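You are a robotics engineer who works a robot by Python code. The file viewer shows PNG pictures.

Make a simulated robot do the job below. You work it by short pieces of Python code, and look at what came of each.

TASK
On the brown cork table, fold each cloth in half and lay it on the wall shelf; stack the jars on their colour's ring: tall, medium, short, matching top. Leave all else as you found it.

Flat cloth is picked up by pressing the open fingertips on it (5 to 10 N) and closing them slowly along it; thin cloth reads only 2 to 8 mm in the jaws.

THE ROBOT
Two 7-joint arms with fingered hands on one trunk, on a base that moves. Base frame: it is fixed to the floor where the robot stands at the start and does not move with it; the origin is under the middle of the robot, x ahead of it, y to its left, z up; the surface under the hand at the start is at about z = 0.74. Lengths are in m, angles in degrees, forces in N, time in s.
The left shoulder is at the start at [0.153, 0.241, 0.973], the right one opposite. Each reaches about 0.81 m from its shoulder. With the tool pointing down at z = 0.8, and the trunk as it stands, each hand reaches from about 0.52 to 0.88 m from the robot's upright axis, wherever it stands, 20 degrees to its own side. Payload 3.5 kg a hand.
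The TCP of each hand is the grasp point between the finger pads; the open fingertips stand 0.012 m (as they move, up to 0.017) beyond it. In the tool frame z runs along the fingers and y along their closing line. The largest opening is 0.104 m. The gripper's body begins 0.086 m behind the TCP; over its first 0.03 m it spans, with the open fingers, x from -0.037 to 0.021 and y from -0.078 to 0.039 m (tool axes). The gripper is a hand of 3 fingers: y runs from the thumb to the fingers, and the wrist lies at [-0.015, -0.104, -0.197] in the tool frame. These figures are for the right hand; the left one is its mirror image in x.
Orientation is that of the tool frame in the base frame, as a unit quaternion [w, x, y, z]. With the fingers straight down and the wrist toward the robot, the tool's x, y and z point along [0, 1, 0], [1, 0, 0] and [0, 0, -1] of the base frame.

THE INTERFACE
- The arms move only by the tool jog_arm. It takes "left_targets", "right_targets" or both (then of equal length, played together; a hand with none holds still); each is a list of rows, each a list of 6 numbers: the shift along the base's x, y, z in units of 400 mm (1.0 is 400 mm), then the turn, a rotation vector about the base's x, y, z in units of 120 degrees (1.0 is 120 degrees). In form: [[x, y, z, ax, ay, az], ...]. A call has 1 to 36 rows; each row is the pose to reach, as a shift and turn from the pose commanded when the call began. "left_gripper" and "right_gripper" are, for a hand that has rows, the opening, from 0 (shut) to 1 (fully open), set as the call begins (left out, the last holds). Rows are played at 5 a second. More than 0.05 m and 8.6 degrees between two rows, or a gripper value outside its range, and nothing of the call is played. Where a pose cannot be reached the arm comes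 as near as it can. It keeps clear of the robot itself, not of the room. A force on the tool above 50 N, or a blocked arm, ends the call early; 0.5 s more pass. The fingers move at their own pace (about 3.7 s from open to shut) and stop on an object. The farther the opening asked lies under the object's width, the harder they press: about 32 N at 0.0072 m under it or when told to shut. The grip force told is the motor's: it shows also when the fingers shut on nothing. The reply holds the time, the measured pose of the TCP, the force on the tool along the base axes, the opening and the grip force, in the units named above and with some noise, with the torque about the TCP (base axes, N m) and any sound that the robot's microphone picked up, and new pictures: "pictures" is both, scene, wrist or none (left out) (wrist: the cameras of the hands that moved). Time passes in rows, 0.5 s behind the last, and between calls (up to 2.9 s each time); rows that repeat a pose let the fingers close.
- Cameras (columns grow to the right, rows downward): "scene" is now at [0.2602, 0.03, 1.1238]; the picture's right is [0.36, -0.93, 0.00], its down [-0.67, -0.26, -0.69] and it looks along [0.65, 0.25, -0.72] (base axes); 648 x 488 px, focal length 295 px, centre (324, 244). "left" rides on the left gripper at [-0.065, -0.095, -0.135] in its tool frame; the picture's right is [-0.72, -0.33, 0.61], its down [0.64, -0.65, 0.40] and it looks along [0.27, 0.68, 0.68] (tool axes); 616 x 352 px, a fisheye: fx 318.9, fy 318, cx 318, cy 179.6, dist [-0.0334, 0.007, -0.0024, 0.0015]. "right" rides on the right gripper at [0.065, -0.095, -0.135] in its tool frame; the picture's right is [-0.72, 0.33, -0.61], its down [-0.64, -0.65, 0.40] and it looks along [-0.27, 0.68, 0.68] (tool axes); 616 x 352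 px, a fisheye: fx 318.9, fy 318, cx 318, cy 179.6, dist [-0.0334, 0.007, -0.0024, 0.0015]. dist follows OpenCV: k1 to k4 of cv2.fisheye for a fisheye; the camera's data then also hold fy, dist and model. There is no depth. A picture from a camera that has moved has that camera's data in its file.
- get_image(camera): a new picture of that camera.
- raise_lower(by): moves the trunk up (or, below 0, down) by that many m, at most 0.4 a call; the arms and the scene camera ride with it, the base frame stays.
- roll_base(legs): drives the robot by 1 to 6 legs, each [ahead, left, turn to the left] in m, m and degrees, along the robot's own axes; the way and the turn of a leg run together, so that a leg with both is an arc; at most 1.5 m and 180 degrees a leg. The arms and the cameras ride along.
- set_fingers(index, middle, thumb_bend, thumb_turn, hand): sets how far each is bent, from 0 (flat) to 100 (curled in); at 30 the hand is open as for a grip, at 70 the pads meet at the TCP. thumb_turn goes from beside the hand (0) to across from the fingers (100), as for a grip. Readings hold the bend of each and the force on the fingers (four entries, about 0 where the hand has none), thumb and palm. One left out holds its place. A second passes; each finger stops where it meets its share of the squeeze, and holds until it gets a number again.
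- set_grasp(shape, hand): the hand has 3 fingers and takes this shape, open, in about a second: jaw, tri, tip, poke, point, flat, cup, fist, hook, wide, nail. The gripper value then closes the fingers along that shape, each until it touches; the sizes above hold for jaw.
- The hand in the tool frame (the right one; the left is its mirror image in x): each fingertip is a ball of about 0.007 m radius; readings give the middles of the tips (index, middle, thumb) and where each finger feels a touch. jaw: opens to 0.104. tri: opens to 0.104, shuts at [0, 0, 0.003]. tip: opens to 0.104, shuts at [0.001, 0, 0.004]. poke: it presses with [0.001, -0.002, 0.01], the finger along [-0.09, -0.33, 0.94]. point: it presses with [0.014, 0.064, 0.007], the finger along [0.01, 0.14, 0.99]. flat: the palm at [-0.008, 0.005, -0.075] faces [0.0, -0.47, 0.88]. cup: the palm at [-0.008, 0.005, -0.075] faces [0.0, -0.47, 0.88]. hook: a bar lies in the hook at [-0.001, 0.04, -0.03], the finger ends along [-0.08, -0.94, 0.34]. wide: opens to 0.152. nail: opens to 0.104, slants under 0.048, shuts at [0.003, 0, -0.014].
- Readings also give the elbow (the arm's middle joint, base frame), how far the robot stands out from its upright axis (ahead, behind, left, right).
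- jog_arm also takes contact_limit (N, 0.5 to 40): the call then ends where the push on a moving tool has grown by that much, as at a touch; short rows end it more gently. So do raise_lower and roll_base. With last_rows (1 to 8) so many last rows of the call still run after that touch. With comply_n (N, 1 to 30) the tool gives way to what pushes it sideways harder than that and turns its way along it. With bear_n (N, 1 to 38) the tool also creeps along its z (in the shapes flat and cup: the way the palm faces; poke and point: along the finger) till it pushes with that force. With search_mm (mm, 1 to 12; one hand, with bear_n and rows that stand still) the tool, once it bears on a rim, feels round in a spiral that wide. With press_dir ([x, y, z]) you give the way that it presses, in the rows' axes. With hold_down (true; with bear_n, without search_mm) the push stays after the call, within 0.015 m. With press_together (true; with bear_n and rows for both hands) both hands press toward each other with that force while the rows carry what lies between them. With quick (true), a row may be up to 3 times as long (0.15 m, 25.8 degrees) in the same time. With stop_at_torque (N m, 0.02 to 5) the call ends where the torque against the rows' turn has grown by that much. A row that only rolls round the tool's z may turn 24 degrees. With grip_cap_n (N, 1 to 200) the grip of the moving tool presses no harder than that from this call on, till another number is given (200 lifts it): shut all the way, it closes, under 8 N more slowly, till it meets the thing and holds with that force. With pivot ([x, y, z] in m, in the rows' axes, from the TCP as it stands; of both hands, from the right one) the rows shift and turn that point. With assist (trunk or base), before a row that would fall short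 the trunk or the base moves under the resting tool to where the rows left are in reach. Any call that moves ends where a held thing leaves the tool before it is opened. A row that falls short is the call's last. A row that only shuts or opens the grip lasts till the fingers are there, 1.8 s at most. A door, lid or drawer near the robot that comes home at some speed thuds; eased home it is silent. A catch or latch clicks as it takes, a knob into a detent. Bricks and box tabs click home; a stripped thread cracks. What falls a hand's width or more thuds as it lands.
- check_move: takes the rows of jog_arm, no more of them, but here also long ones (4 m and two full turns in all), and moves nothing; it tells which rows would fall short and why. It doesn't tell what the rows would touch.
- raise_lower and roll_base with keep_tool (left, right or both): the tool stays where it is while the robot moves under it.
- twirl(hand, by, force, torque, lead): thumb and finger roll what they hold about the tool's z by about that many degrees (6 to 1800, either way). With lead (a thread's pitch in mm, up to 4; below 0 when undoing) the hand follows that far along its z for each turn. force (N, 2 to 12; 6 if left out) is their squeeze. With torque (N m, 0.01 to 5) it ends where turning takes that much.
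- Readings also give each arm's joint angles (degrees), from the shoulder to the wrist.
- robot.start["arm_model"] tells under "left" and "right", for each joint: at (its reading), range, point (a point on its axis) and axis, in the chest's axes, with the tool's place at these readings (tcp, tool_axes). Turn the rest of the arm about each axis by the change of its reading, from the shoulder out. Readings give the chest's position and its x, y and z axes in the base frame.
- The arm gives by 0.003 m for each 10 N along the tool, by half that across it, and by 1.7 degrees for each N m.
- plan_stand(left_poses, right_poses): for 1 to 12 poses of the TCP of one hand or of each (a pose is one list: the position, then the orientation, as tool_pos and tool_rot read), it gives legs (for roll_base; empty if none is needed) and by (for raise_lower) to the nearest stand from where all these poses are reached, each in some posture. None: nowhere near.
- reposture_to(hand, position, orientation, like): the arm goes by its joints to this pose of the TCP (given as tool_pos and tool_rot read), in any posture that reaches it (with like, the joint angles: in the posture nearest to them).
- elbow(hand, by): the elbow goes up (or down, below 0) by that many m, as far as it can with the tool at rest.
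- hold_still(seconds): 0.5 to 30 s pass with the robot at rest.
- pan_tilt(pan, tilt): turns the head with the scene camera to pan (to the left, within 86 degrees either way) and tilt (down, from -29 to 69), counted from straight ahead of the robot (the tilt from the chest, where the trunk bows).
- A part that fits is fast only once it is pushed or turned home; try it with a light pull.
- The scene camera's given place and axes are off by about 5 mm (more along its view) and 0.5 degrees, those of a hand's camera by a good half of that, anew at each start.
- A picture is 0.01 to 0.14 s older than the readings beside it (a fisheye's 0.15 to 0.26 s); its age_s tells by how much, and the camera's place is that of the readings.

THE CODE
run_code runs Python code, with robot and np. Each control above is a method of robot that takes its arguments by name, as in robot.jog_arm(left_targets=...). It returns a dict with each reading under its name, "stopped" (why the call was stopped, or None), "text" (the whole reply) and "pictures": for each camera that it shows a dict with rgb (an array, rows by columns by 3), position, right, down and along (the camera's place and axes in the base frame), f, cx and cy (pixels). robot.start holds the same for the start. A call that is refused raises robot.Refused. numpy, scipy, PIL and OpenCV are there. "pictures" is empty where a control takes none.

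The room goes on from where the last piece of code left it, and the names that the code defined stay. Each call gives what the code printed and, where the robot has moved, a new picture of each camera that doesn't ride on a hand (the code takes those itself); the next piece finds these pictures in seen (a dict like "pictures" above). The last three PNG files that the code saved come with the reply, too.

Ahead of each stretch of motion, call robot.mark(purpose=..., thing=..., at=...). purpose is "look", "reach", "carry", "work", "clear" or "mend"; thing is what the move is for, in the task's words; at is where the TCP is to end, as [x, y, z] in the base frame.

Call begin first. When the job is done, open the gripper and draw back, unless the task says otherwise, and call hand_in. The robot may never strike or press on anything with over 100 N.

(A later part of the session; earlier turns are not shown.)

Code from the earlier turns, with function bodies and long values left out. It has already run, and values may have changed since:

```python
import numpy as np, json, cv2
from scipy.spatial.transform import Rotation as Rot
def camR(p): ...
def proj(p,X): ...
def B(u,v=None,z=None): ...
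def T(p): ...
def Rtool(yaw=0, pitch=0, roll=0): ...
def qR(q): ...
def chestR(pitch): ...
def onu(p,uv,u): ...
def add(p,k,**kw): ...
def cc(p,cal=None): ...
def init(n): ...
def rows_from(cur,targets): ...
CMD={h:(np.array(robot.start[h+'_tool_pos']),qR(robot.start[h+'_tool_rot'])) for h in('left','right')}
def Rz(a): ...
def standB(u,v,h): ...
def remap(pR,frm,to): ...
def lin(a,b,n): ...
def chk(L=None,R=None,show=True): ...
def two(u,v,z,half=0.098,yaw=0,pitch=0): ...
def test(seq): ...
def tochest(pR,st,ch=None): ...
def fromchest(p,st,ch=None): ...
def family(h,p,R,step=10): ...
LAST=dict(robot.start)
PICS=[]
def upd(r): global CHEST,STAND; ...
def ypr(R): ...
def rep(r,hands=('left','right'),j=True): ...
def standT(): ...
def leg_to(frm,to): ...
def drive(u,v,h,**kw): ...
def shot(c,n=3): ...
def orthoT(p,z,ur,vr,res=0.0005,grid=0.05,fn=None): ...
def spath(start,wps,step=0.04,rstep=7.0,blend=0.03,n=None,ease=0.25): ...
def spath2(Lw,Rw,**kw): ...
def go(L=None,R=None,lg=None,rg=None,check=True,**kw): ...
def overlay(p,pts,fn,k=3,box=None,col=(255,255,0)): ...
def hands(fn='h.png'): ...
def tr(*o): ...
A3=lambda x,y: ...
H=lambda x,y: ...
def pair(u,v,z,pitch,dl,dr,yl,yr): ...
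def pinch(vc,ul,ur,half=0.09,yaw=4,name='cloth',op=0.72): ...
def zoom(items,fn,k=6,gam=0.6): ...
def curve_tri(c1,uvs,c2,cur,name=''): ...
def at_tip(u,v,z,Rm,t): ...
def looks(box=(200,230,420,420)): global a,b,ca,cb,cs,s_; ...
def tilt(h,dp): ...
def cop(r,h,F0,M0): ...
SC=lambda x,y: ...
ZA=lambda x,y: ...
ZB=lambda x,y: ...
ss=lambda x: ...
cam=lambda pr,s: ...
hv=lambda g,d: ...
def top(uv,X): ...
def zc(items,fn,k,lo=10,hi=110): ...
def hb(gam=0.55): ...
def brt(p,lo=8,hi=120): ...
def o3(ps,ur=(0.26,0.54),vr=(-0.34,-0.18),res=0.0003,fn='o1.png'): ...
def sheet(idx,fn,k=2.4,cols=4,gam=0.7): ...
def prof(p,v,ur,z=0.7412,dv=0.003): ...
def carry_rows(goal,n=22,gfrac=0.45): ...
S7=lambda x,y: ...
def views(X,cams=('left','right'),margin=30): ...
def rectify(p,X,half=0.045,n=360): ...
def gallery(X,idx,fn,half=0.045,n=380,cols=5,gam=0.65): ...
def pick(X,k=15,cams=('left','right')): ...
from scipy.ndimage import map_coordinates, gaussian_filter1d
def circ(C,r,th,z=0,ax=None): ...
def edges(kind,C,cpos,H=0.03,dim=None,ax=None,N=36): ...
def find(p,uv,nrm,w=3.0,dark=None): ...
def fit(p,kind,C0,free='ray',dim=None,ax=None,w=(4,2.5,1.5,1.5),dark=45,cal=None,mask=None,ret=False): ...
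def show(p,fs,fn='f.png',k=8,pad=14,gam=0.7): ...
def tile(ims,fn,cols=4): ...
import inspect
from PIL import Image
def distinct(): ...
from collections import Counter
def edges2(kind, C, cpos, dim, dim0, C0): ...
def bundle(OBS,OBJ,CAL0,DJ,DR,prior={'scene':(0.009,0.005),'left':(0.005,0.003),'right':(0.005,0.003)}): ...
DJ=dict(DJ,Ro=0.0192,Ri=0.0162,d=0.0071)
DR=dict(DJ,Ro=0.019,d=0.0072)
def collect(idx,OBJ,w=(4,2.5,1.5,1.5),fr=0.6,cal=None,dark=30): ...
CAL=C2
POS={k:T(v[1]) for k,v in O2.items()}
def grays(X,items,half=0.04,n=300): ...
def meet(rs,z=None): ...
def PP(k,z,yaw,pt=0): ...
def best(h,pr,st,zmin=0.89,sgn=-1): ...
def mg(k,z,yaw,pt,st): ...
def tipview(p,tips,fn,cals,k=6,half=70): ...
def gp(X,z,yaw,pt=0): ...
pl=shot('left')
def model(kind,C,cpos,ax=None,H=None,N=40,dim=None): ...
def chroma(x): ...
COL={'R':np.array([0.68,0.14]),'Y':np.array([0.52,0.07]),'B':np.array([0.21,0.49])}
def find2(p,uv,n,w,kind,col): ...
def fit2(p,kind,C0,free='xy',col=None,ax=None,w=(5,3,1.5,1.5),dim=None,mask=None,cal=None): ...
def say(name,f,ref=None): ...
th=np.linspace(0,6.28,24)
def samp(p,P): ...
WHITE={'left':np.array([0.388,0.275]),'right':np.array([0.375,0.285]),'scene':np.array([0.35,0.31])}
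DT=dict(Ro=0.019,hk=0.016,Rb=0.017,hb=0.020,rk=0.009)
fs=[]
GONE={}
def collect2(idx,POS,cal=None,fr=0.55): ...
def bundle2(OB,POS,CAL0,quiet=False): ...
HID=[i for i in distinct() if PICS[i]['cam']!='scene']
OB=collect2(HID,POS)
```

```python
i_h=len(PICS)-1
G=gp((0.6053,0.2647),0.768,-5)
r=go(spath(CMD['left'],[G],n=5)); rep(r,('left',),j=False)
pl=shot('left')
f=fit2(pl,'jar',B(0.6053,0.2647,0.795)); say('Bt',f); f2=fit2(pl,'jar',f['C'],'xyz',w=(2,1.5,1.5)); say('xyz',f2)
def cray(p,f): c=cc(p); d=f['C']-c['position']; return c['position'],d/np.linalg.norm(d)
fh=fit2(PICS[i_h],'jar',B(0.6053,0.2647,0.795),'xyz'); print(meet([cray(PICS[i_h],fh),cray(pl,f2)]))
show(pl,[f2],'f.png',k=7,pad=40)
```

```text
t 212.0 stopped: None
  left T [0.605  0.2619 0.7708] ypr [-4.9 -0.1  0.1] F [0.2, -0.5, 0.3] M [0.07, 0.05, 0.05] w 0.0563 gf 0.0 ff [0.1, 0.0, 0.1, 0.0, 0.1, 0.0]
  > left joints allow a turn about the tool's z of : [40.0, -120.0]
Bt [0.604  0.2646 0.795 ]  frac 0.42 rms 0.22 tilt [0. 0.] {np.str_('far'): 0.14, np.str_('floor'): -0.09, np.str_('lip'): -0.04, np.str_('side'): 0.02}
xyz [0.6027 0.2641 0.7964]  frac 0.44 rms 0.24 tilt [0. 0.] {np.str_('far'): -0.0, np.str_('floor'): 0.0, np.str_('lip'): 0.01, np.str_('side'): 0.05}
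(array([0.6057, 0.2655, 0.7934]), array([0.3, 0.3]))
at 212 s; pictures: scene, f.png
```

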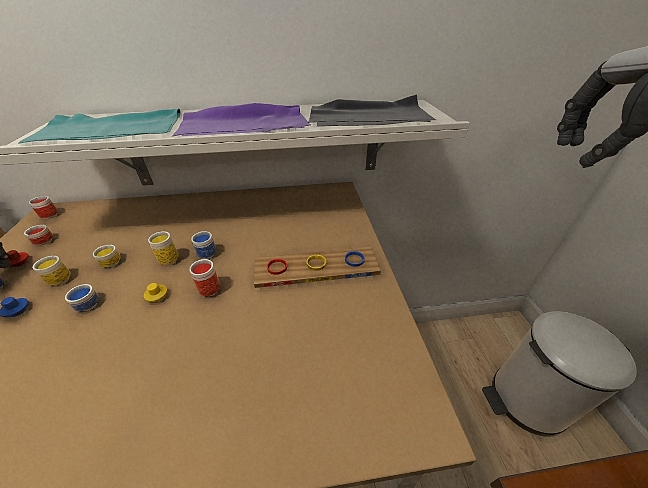

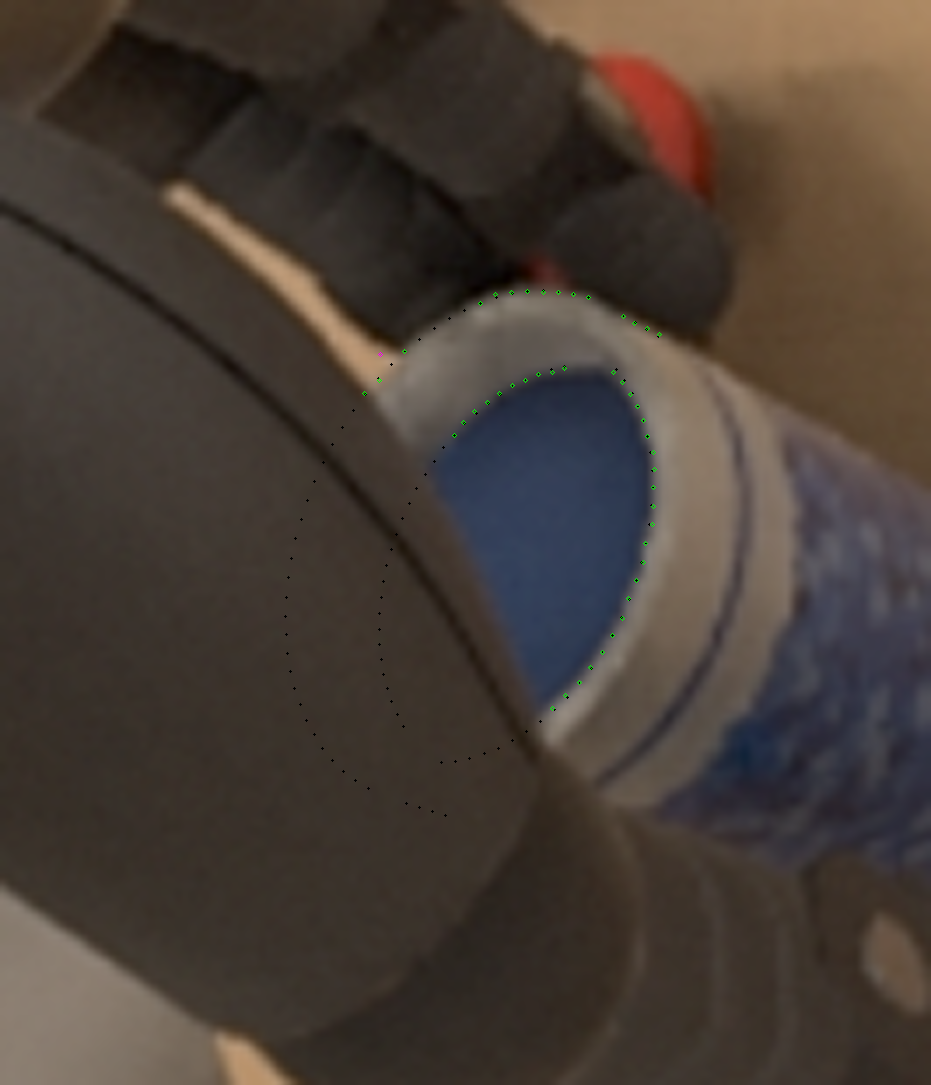

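```python
i_g=len(PICS)-1; GONE['Bt']=len(PICS)
r=go([G,G],lg=0.0,grip_cap_n=8); rep(r,('left',))
pl=shot('left'); 
fa=fit2(PICS[i_g],'jar',B(0.6057,0.2655,0.7934),'xy',w=(3,2,1.5)); fb=fit2(pl,'jar',B(0.6057,0.2655,0.7934),'xy'); say('before',fa); say('after',fb)
zoom([(PICS[i_g],(270,140,440,320)),(pl,(270,140,440,320))],'f.png',k=5)
```

```text
t 212.9 stopped: None
  left T [0.6051 0.2617 0.7711] ypr [-4.9 -0.1  0.1] F [-0.1, -0.2, 0.1] M [0.03, 0.01, 0.03] w 0.0372 gf 0.0 ff [0.1, 0.2, 0.1, 0.0, 0.2, 0.0]
     tips [[-0.0066, 0.0259, 0.0049], [0.0107, 0.0241, 0.0042], [0.0001, -0.0271, 0.003]] q [110.0, 83.1, -89.2, 68.1, 96.1, -52.6, -10.1]
  > left joints allow a turn about the tool's z of : [30.0, -120.0]
before [0.6055 0.2651 0.7934]  frac 0.36 rms 0.27 tilt [0. 0.] {np.str_('far'): 0.14, np.str_('floor'): -0.2, np.str_('lip'): -0.11, np.str_('side'): 0.04}
after [0.6078 0.266  0.7934]  frac 0.32 rms 0.32 tilt [0. 0.] {np.str_('far'): 0.25, np.str_('floor'): -0.14, np.str_('lip'): -0.06, np.str_('side'): -0.11}
at 213 s; pictures: scene, f.png
```

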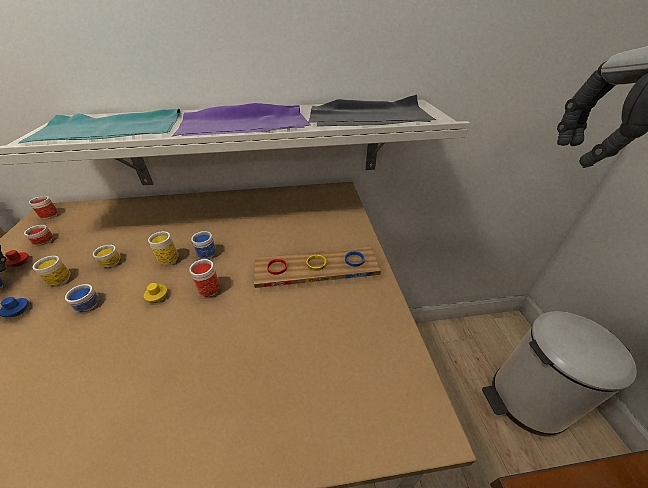

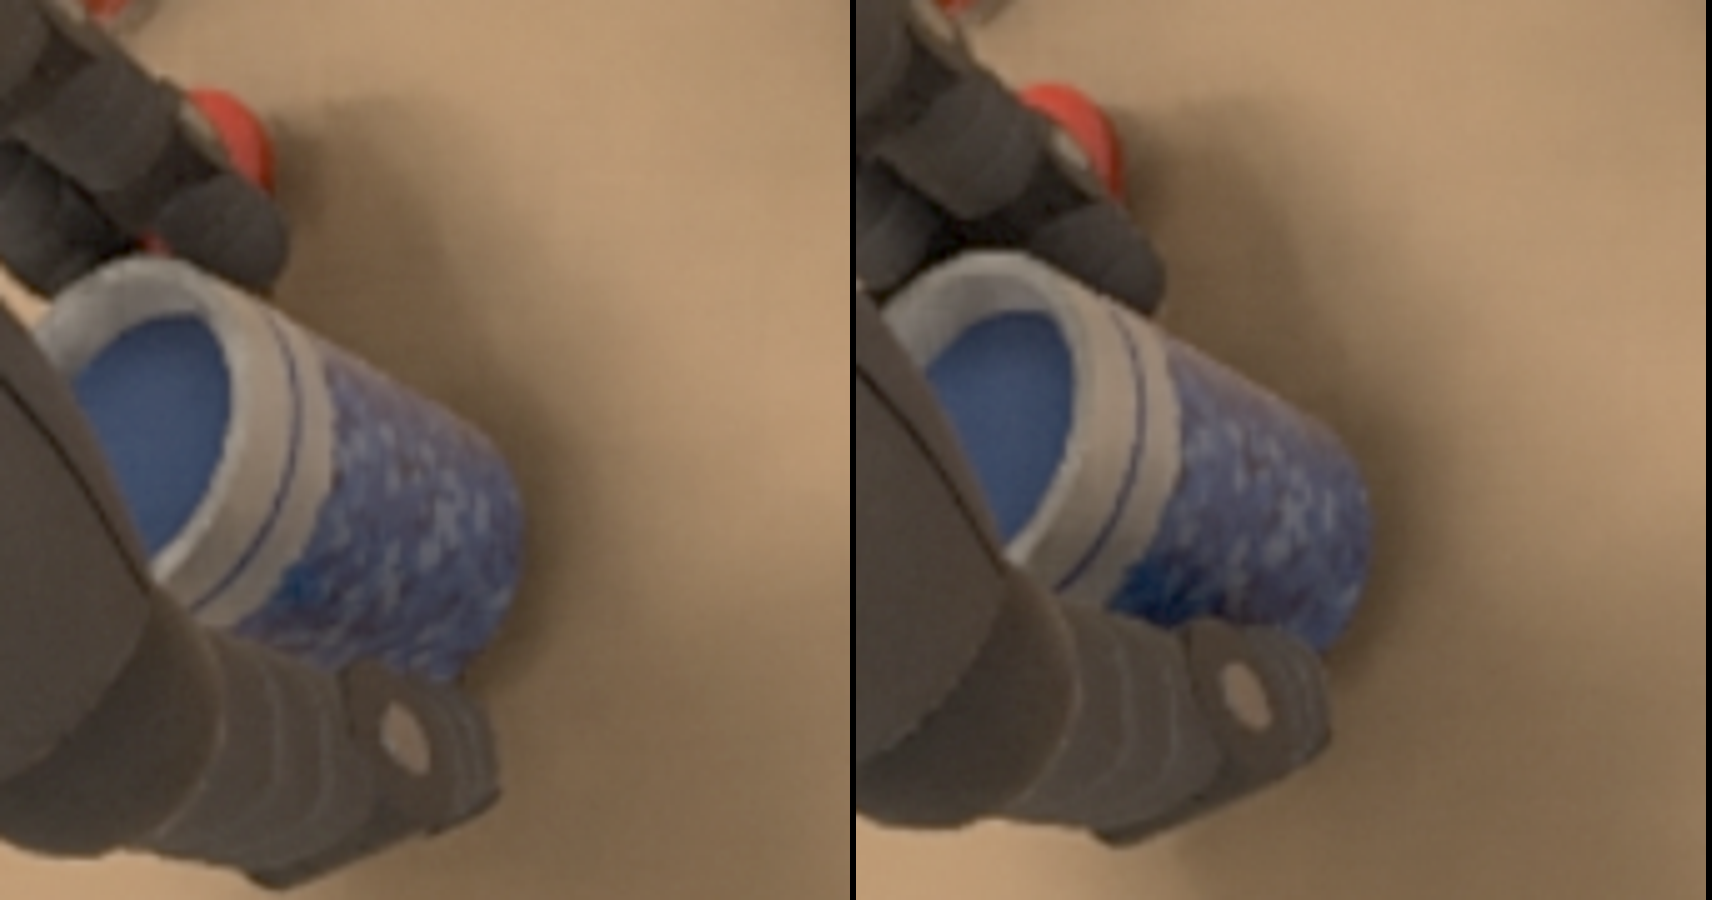

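```python
r=upd(robot.hold_still(seconds=0.5)); rep(r,('left',)); print([ (k,v) for k,v in r.items() if 'left' in k and ('touch' in k or 'bend' in k)])
pl=shot('left'); i_c=len(PICS)-1
fb=fit2(pl,'jar',B(0.6057,0.2655,0.7934),'xy'); say('before',fa); say('after',fb)
zoom([(PICS[i_g],(250,140,420,320)),(pl,(250,140,420,320))],'f.png',k=5)
```

```text
t 213.4 stopped: None
  left T [0.6053 0.2617 0.7714] ypr [-4.9 -0.1  0.1] F [0.2, -0.5, 0.5] M [0.08, 0.05, 0.05] w 0.0294 gf 5.8 ff [1.2, 1.4, 0.1, 0.0, 2.6, 0.1]
     tips [[-0.0062, 0.0205, 0.0046], [0.0111, 0.0211, 0.0044], [0.0001, -0.0271, 0.003]] q [110.1, 83.1, -89.1, 68.1, 96.1, -52.6, -10.1]
  > left_mean force : [0.33, -0.23, 0.6]
  > left_touch : [[-0.0041, 0.0144, 0.0046], [0.009, 0.015, 0.0036], [0.0013, -0.021, 0.0032]]
  > right_mean force : [-0.31, -0.07, -0.27]
[('left_bend', [59.0, 59.0, 56.0, 100.0]), ('left_touch', [[-0.0041, 0.0144, 0.0046], [0.009, 0.015, 0.0036], [0.0013, -0.021, 0.0032]])]
before [0.6055 0.2651 0.7934]  frac 0.36 rms 0.27 tilt [0. 0.] {np.str_('far'): 0.14, np.str_('floor'): -0.2, np.str_('lip'): -0.11, np.str_('side'): 0.04}
after [0.6067 0.266  0.7934]  frac 0.28 rms 0.29 tilt [0. 0.] {np.str_('far'): 0.31, np.str_('floor'): -0.2, np.str_('lip'): -0.08, np.str_('side'): 0.01}
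at 213 s; pictures: scene, f.png
```

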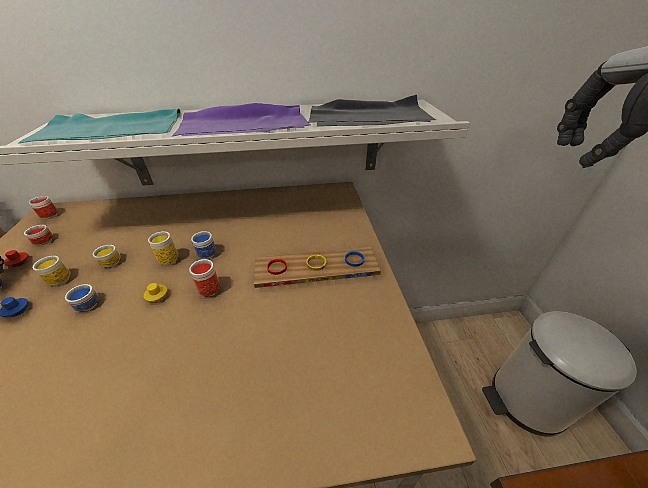

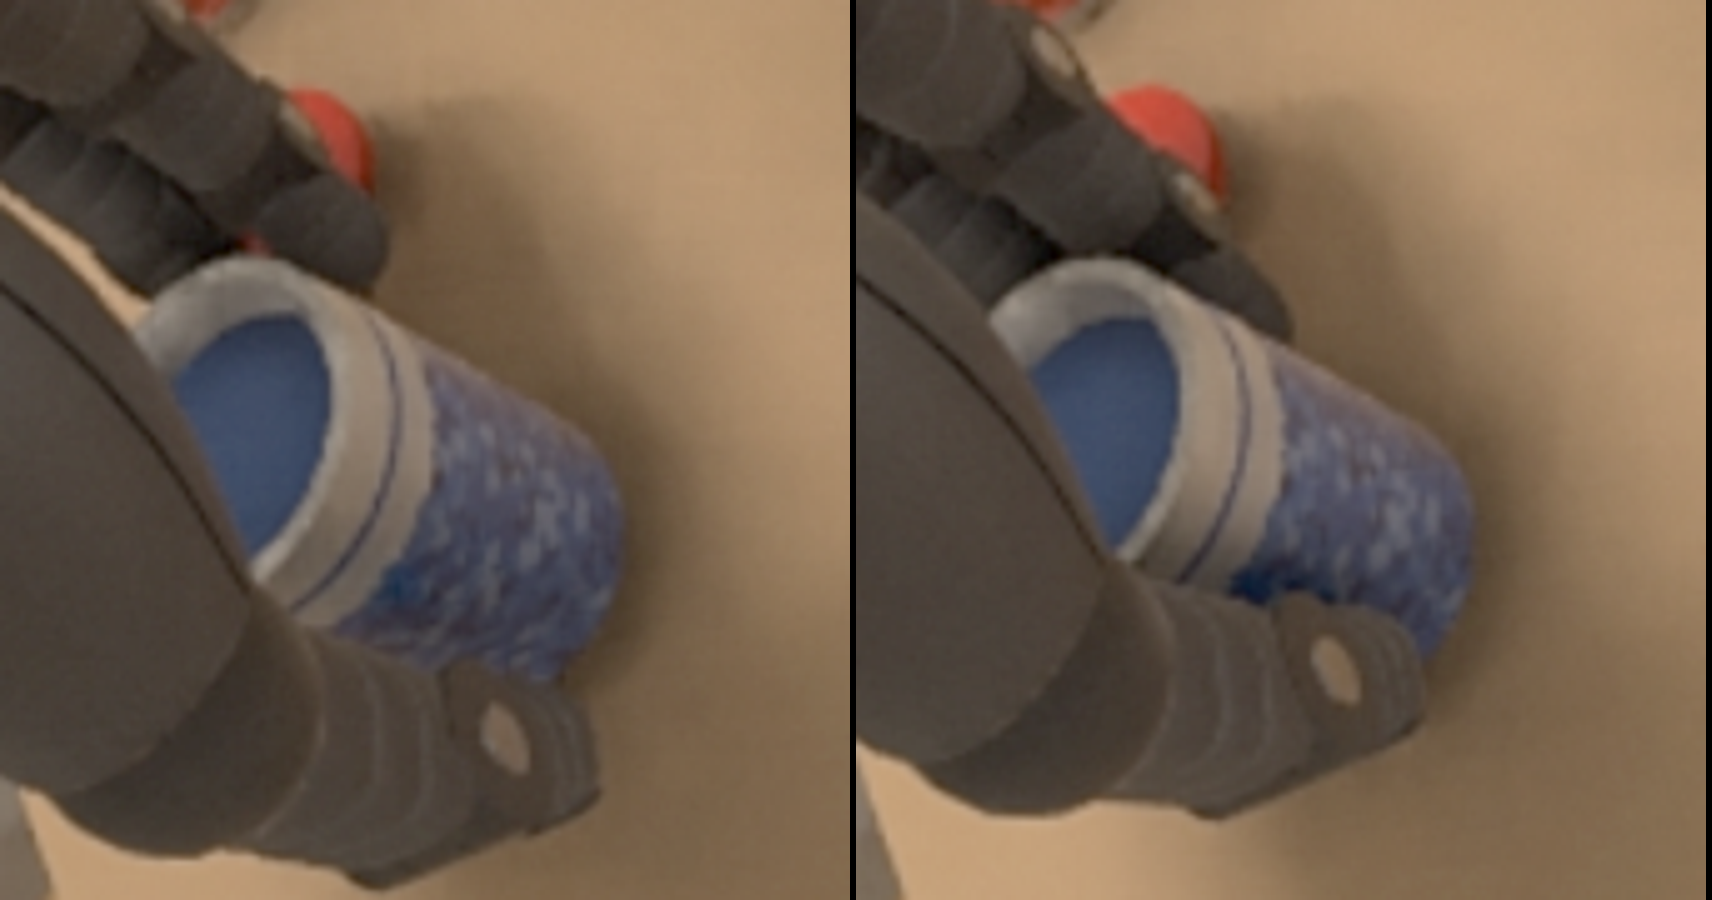

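```python
def circle3(P):
    P=np.array(P)[:,:2]; A=2*(P[1:]-P[0]); b=(P[1:]**2).sum(1)-(P[0]**2).sum(); c=np.linalg.solve(A,b); return c,np.linalg.norm(P[0]-c)
print(circle3(r['left_touch']),circle3(r['left_fingertips']))
def intool(p,C): return p['tool'][1].T@(C-p['tool'][0])
print('camera says',np.round(intool(pl,fb['C']),4))
dtool=np.array([-0.0013,-0.0031,-0.0038]); dcam=camR(pl)@(pl['tool'][1]@dtool); print(dcam)
CALa=dict(CAL); CALa['left']=CAL['left']+np.r_[0,0,0,dcam]
src=inspect.getsource(bundle2).replace("        pw[n3:]=1/0.0006**2;","        pw[n1+3:n1+6]=1/0.0004**2; pm[n1+3:n1+6]=CAL0['left'][3:]\n        pw[n3:]=1/0.0007**2;").replace('def bundle2','def bundle3')
exec(src)
OB=collect2(HID+[i_g],POS,fr=0.38); OB=[o for o in OB if o[3]['frac']>0.55 or o[0]==i_g or o[2]=='ring']; print(len(OB),Counter(o[1] for o in OB))
O4,C4,g4,dp4=bundle3(OB,POS,CALa)
f=fit2(pl,'jar',B(0.604,0.265,g4[0]+2*g4[1]-dp4[i_g][2]),'xy',cal=C4); print(np.round(intool(pl,f['C']),4))
tips=[CMD['left'][0]+CMD['left'][1]@np.array(t) for t in LAST['left_fingertips']]
tipview(PICS[188],[PICS[188]['tool'][0]+PICS[188]['tool'][1]@np.array(t) for t in [[-0.006, 0.0202, 0.0039], [0.0106, 0.0191, 0.0039], [0.0006, -0.0211, 0.0025]]],'f.png',[C4,CAL],k=7,half=60)
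```

```text
(array([ 0.0032, -0.0026]), np.float64(0.018510254673242493)) (array([ 0.0033, -0.0025]), np.float64(0.024836185626425793))
camera says [ 0.0044  0.001  -0.022 ]
[-0.0004 -0.0004 -0.005 ]
125 Counter({'Rt': 23, 'Bm': 21, 'Yt': 18, 'rY': 12, 'Ym': 10, 'Ys': 8, 'Bt': 8, 'rB': 7, 'Rs': 6, 'Bs': 6, 'rR': 6})
rms 0.272 globals [772.38  13.9  758.42  19.33  16.31   6.71  18.14   5.72  -0.3    4.06] [0.47 0.06 0.48 0.05 0.05 0.09 0.07 0.17 0.43 0.67]
Rt [ 0.5449 -0.1296  0.8002] [-2.1 -1.1  3.5] [0.4 0.5]
Rm [0.8535 0.3008 0.7863] [0.  0.  3.6] [20. 20.]
Rs [0.7408 0.2531 0.7724] [-3.  -1.2  3.7] [0.5 0.6]
Yt [ 0.6383 -0.0357  0.8002] [-2.8 -1.1  3.5] [0.5 0.5]
Ym [0.6102 0.154  0.7863] [-2.9 -1.2  3.6] [0.4 0.5]
Ys [0.6481 0.0786 0.7724] [-2.6 -1.2  3.7] [0.5 0.5]
Bt [0.6022 0.2641 0.8002] [-3.1 -1.4  3.5] [0.5 0.5]
Bm [ 0.6471 -0.1081  0.7863] [-2.5 -0.9  3.6] [0.5 0.5]
Bs [0.5408 0.0742 0.7724] [-2.6 -1.3  3.7] [0.4 0.5]
rR [ 0.5745 -0.2516  0.7584] [-2.9 -0.9  2.2] [0.5 0.5]
rY [ 0.5745 -0.3266  0.7584] [-2.3 -1.   2.2] [0.5 0.5]
rB [ 0.5753 -0.4017  0.7584] [-2.4 -0.8  2.2] [0.5 0.5]
left [-0.0016 -0.0015 -0.0045  0.0026  0.0032 -0.0047] [0.0007 0.0008 0.0005 0.0004 0.0004 0.0004]
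right [-0.0033 -0.0007 -0.0022 -0.0008  0.0043  0.0003] [0.0007 0.0007 0.0005 0.0005 0.0005 0.0004]
last shifts {191: array([0.3, 0.1, 0.3]), 192: array([0.4, 0.9, 0.5]), 193: array([-0.4,  0.3,  1.7]), 194: array([0.2, 0.4, 2. ])}
[ 0.0025 -0.0023 -0.0268]
Traceback (most recent call last):
  File "code131", line 14, in <module>
    tipview(PICS[188],[PICS[188]['tool'][0]+PICS[188]['tool'][1]@np.array(t) for t in [[-0.006, 0.0202, 0.0039], [0.0106, 0.0191, 0.0039], [0.0006, -0.0211, 0.0025]]],'f.png',[C4,CAL],k=7,half=60)
                       ~~~~~~~~~~~~~~~~~^^^
TypeError: 'NoneType' object is not subscriptable
at 213 s; pictures: none, as the robot has not moved
```

```python
CAL2=CAL; CAL=C4
sh=np.array([-0.0027,-0.0012,0.0036])
for k in POS: POS[k]=O4[k].copy() if k in O4 and k!='Rm' else POS[k]+sh
DJ=dict(Ro=0.0193,Ri=0.0163,d=0.0068); DR=dict(Ro=0.019,Ri=0.0163,d=0.0068)
HELD=np.array([0.0025,-0.0023,-0.0268]); HH={'t':0.060,'m':0.046,'s':0.032}
RP=Rtool(-20,0,0)
robot.mark(purpose="carry",thing="tall blue jar",at=[float(x) for x in B(0.575,-0.401,0.785)])
g=CMD['left']
W=[hv(g,0.085),(B(0.585,0.0,0.865),Rtool(-12,0,0)),(B(0.576,-0.345,0.845),RP)]
L=spath(g,W,step=0.045,blend=0.035); print(len(L),[np.round(T(x[0]),3) for x in L[:7]])
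r=go(L,grip_cap_n=12); rep(r,('left',)); print(np.round(T(r['left_elbow']),3),r.get('left_touch'))
pl=shot('left'); i_a=len(PICS)-1; ps=shot('scene'); pr_=shot('right')
def held(p,h0=None,free='xy',kind='jar',col=None):
    pr=p['tool']; f=fit2(p,kind,pr[0]+pr[1]@(HELD if h0 is None else h0),free,col=col)
    if f: print('held',np.round(1000*intool(p,f['C']),1),'frac %.2f rms %.2f'%(f['frac'],f['rms']))
    return f
fs=[held(pl)]
for k in('rB','rY'):
    f=fit2(pl,'ring',B(*POS[k]),col=k[1]); say(k,f,POS[k])
    if f: fs.append(f); say(' xyz',fit2(pl,'ring',f['C'],'xyz',col=k[1],w=(2,1.5,1.5)),POS[k])
tile([show(pl,[f],None,k=6,pad=14) for f in fs],'f.png',3)
Image.fromarray(np.hstack([pl['rgb'],pr_['rgb']])).resize((1848,528),Image.LANCZOS).save('h.png')
```

```text
21 [array([0.605, 0.262, 0.776]), array([0.605, 0.262, 0.788]), array([0.605, 0.262, 0.808]), array([0.605, 0.259, 0.837]), array([0.603, 0.231, 0.857]), array([0.6  , 0.188, 0.859]), array([0.596, 0.145, 0.86 ])]
t 217.9 stopped: None
  left T [ 0.5758 -0.3447  0.845 ] ypr [-20.2   0.2  -0.3] F [0.3, -0.2, 0.0] M [0.06, 0.07, 0.01] w 0.0291 gf 11.8 ff [6.1, 5.3, 0.0, 0.1, 11.2, 0.0]
     tips [[-0.0062, 0.0195, 0.0039], [0.0111, 0.0211, 0.0044], [-0.0001, -0.0258, 0.0036]] q [119.9, 18.7, -88.6, 85.5, 65.2, -75.3, 61.9]
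  > left_touch : [[-0.0039, 0.015, 0.0044], [0.0099, 0.0166, 0.0043], [0.0023, -0.0205, 0.0032]]
  > left joints allow a turn about the tool's z of : [90.0, -80.0]
[ 0.402 -0.026  1.016] [[-0.0039, 0.015, 0.0044], [0.0099, 0.0166, 0.0043], [0.0023, -0.0205, 0.0032]]
held [  4.4  -1.  -26.8] frac 0.30 rms 0.25
rB [ 0.5762 -0.4049  0.7584] [ 0.9 -3.2  0. ] frac 0.58 rms 0.30 tilt [0. 0.] {np.str_('far'): -0.02, np.str_('floor'): 0.15, np.str_('foot'): -0.48, np.str_('lip'): -0.14}
 xyz [ 0.5778 -0.4053  0.7556] [ 2.5 -3.6 -2.8] frac 0.59 rms 0.31 tilt [0. 0.] {np.str_('far'): 0.13, np.str_('floor'): 0.08, np.str_('foot'): -0.22, np.str_('lip'): -0.33}
rY [ 0.576  -0.3295  0.7584] [ 1.5 -2.9  0. ] frac 0.54 rms 0.35 tilt [0. 0.] {np.str_('far'): 0.17, np.str_('floor'): 0.38, np.str_('foot'): -0.27, np.str_('lip'): -0.05}
 xyz [ 0.5781 -0.3288  0.7542] [ 3.5 -2.2 -4.2] frac 0.55 rms 0.23 tilt [0. 0.] {np.str_('far'): 0.08, np.str_('floor'): 0.04, np.str_('foot'): -0.02, np.str_('lip'): -0.07}
at 218 s; pictures: scene, f.png, h.png
```

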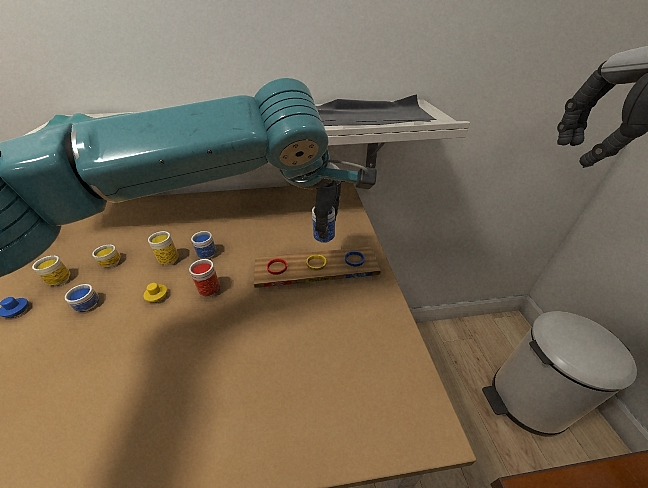

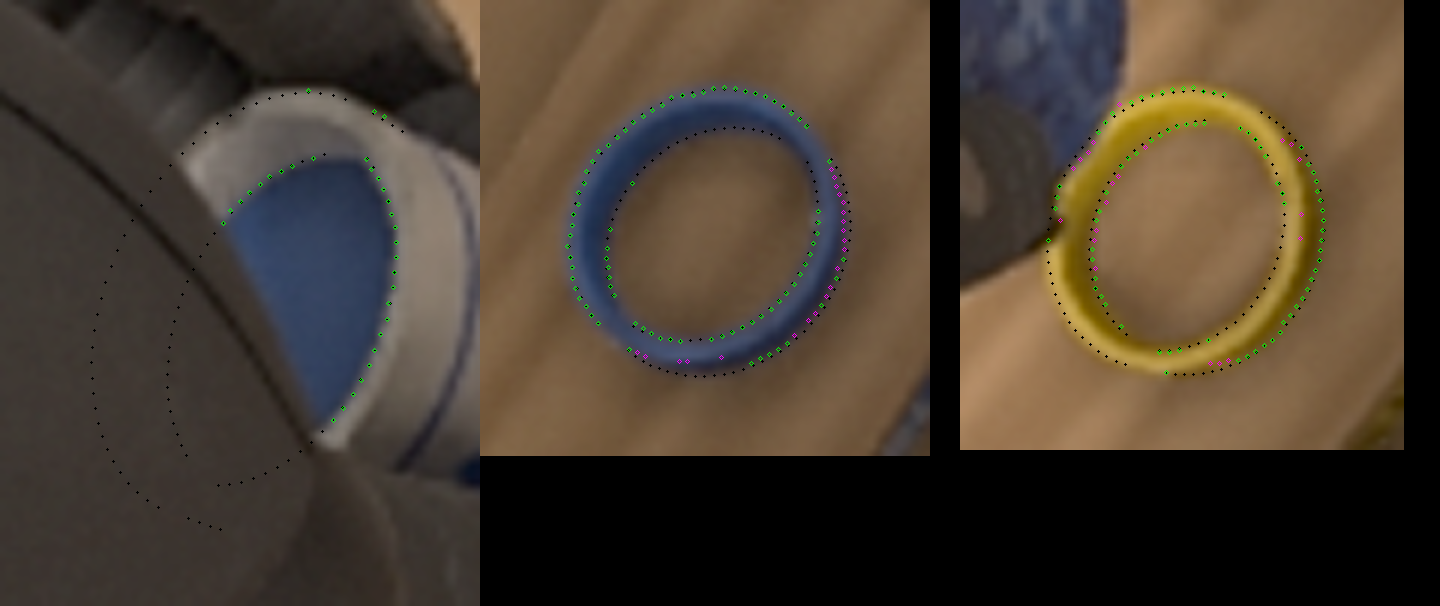

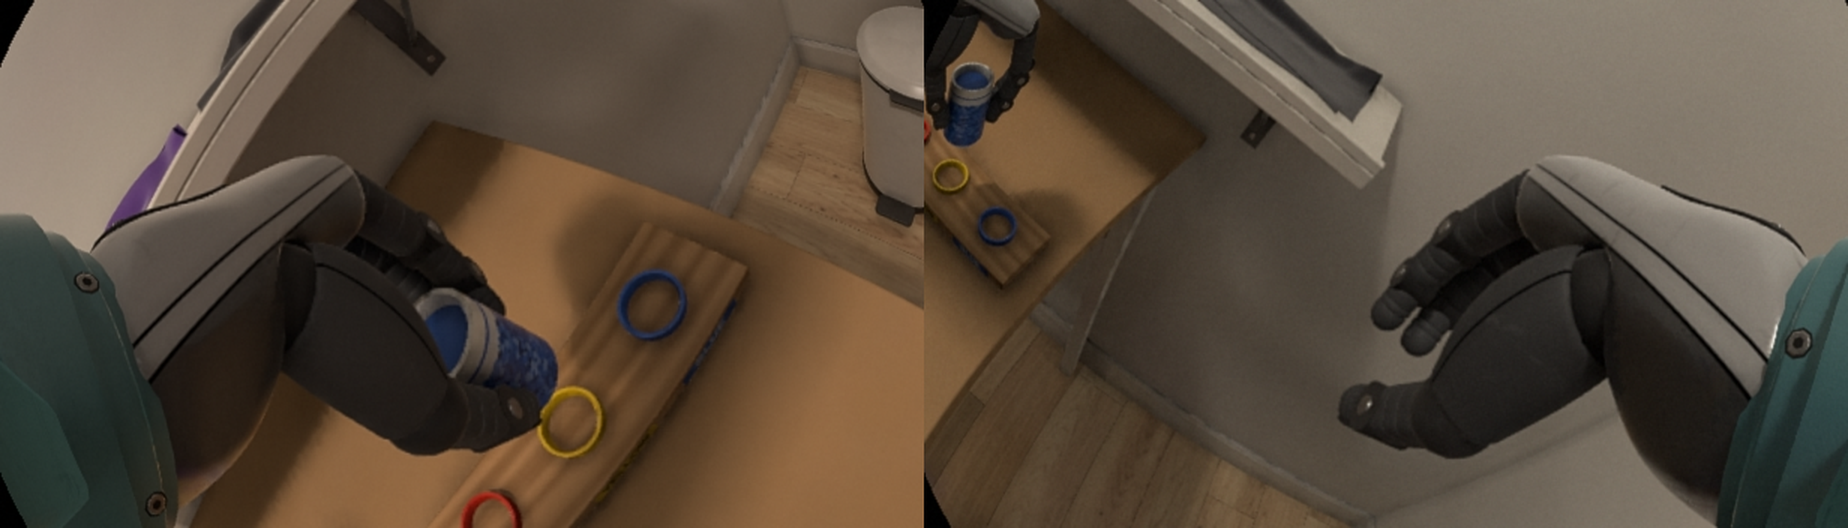

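```python
r=upd(robot.get_image(camera='left')); print([k for k in r][:12])
pl=shot('left'); i_a=len(PICS)-1; ps=shot('scene'); pr_=shot('right')
f=held(pl)
for k in('rB','rY'):
    f=fit2(pl,'ring',B(*POS[k]),col=k[1]); say(k,f,POS[k])
print(np.round(1000*T(PICS[i_a]['position']-PICS[i_a-3]['position']),2))
def wire(p,C,ax,H,fn,k=7,half=(75,70),extra=None):
    c=cc(p); uv0=proj(c,C-ax[:,2]*H/2); x0,y0=np.maximum((uv0-half).astype(int),0)
    im=(255*np.clip(p['rgb'][y0:y0+2*half[1],x0:x0+2*half[0]]/200.,0,1)**0.7).astype(np.uint8); im=cv2.resize(im,None,fx=k,fy=k,interpolation=cv2.INTER_CUBIC); th=np.linspace(0,2*np.pi,60)
    for rr,z,col in[(0.019,0,(0,255,0)),(0.019,-(H-0.007),(0,255,0)),(0.015,-H,(255,0,255))]:
        for q in proj(c,circ(C,rr,th,z,ax)): cv2.circle(im,tuple(((q-[x0,y0]+0.5)*k).astype(int)),1,col,-1)
    if extra is not None:
        for rr in(0.019,0.0163):
            for q in proj(c,circ(extra,rr,th,0,None)): cv2.circle(im,tuple(((q-[x0,y0]+0.5)*k).astype(int)),1,(0,255,255),-1)
    if fn: Image.fromarray(im).save(fn)
    return im
fA=held(PICS[i_g]); fB=held(pl)
tile([wire(PICS[i_g],fA['C'],np.eye(3),0.06,None,k=6),wire(pl,fB['C'],np.eye(3),0.06,None,k=6)],'f.png',2)
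tile([wire(pr_,fB['C'],np.eye(3),0.06,None,k=12,half=(30,40)),wire(ps,fB['C'],np.eye(3),0.06,None,k=12,half=(30,40))],'g.png',2)
```

```text
['stopped', 'text', 'taken', 'pictures']
held [  4.4  -0.9 -26.8] frac 0.31 rms 0.25
rB [ 0.5761 -0.405   0.7584] [ 0.8 -3.3  0. ] frac 0.54 rms 0.29 tilt [0. 0.] {np.str_('far'): -0.02, np.str_('floor'): 0.17, np.str_('foot'): -0.44, np.str_('lip'): -0.12}
rY [ 0.576  -0.3294  0.7584] [ 1.5 -2.8  0. ] frac 0.46 rms 0.32 tilt [0. 0.] {np.str_('far'): 0.23, np.str_('floor'): 0.32, np.str_('foot'): -0.21, np.str_('lip'): -0.04}
[0. 0. 0.]
held [  1.8  -2.6 -26.8] frac 0.40 rms 0.22
held [  4.4  -0.9 -26.8] frac 0.31 rms 0.25
at 218 s; pictures: f.png, g.png
```

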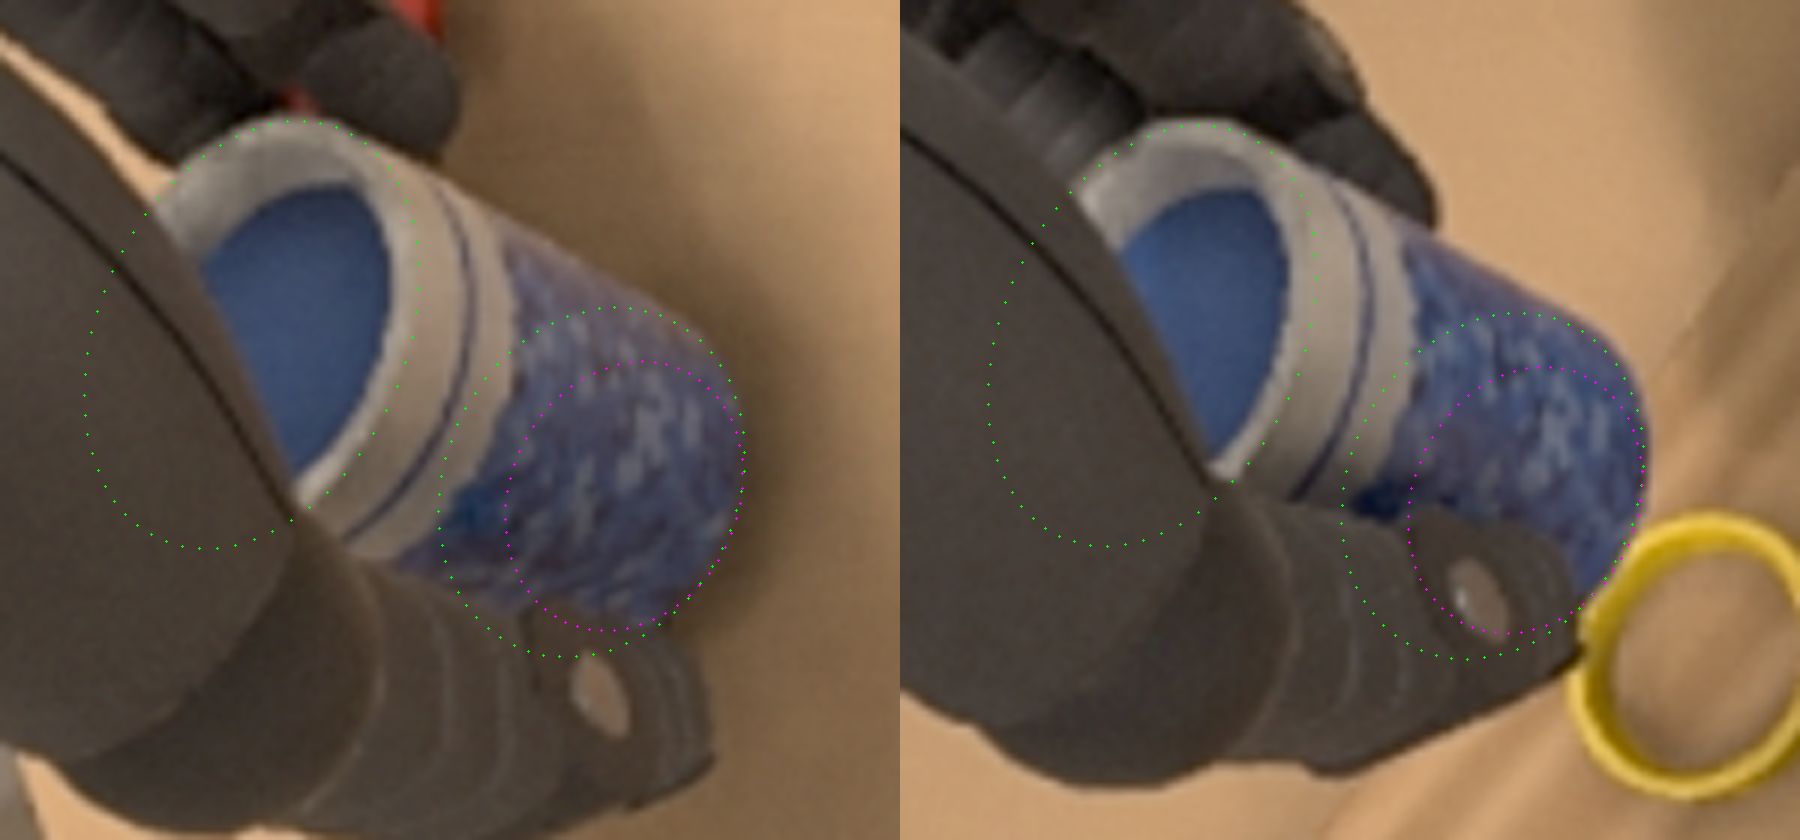

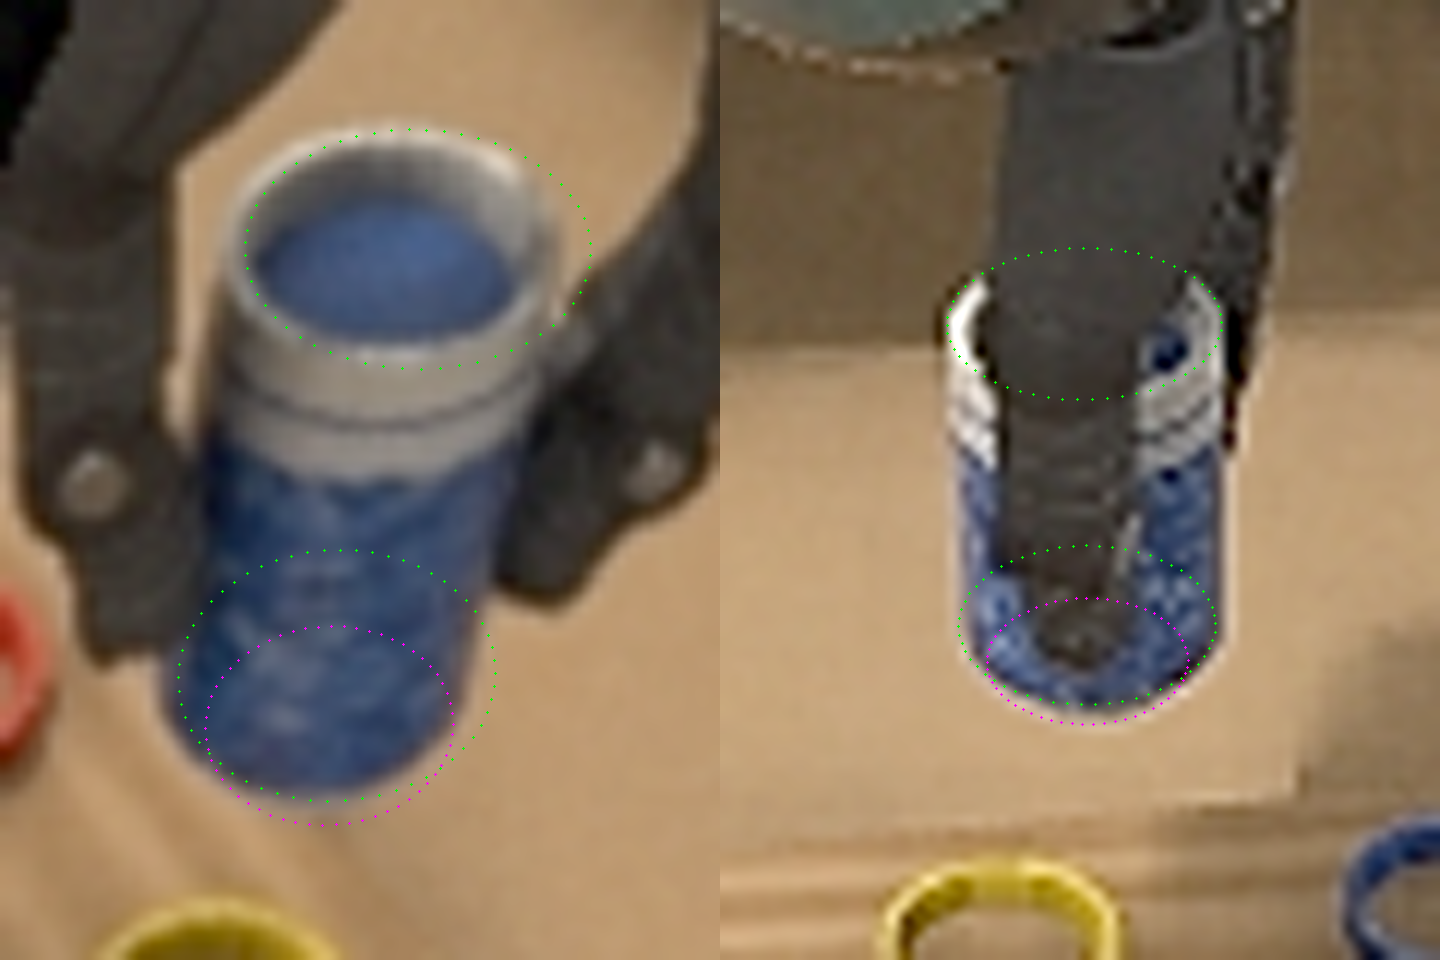

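```python
_model=model
BODY=dict(r=0.0188,rb=0.0182,hf=0.0065)
def model(kind,C,cpos,ax=None,H=None,N=40,dim=None):
    if kind!='body': return _model(kind,C,cpos,ax,H,N,dim)
    # C is the centre of the foot's underside
    v=cpos-C; v=v if ax is None else v@ax; a0=np.arctan2(v[1],v[0]); P=[];Tg=[];O=[];lab=[]
    th=a0+np.radians(np.linspace(-75,75,N)); P.append(circ(C,BODY['rb'],th,BODY['hf'],ax)); Tg.append(circ(C,BODY['rb'],th+0.01,BODY['hf'],ax)); O.append(circ(C,BODY['rb']+5e-4,th,BODY['hf'],ax)); lab+=['bot']*N
    da=np.arccos(BODY['r']/np.hypot(v[0],v[1])); zs=np.linspace(0.009,min(dim['H']-0.015,0.022),8)
    for s in(1,-1):
        th=np.full(len(zs),a0+s*da); P.append(circ(C,BODY['r'],th,zs,ax)); Tg.append(circ(C,BODY['r'],th,zs+2e-4,ax)); O.append(circ(C,BODY['r']+5e-4,th,zs,ax)); lab+=['wall']*len(zs)
    return np.vstack(P),np.vstack(Tg),np.vstack(O),np.array(lab)
ims=[]
for i,k in((i_g,'Bt'),(i_h,'Bt'),(i_h,'Ym'),(i_h,'Ys'),(i_h,'Rs'),(36,'Rt'),(101,'Rt'),(101,'Bm')):
    p=PICS[i]; z=POS[k][2]-(0.0018 if i>190 else 0); f=fit2(p,'jar',B(POS[k][0],POS[k][1],z)); H=HH[k[1]]
    b=fit2(p,'body',f['C']-[0,0,H],col=k[0],dim={'H':H},w=(3,2,1.5))
    if b is None: print(k,'none'); continue
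    d=b['C']-f['C']; v=f['C']-cc(p)['position']; v=v[:2]/np.linalg.norm(v[:2])
    print(i,k,'along %.1f across %.1f'%(1000*d[:2]@v,1000*(v[0]*d[1]-v[1]*d[0])),'frac %.2f rms %.2f'%(b['frac'],b['rms']),{str(l):round(float(b['e'][b['inl']&(b['lab']==l)].mean()),2) for l in set(b['lab'][b['inl']])}); ims.append(show(p,[b,f],None,k=5,pad=8))
tile(ims,'f.png',4)
```

```text
Bt none
Bt none
193 Ym along -0.0 across -0.4 frac 0.66 rms 0.25 {'wall': 0.02, 'bot': 0.01}
193 Ys along -3.8 across 0.1 frac 0.77 rms 0.28 {'wall': -0.18, 'bot': 0.03}
193 Rs along 0.8 across -0.5 frac 0.52 rms 0.34 {'wall': -0.52, 'bot': 0.12}
36 Rt along 0.6 across -0.0 frac 0.91 rms 0.27 {'wall': -0.25, 'bot': -0.01}
101 Rt along 0.8 across 0.6 frac 0.82 rms 0.26 {'wall': -0.28, 'bot': -0.02}
101 Bm along 1.1 across 0.3 frac 0.73 rms 0.27 {'wall': -0.38, 'bot': -0.02}
at 218 s; pictures: f.png
```

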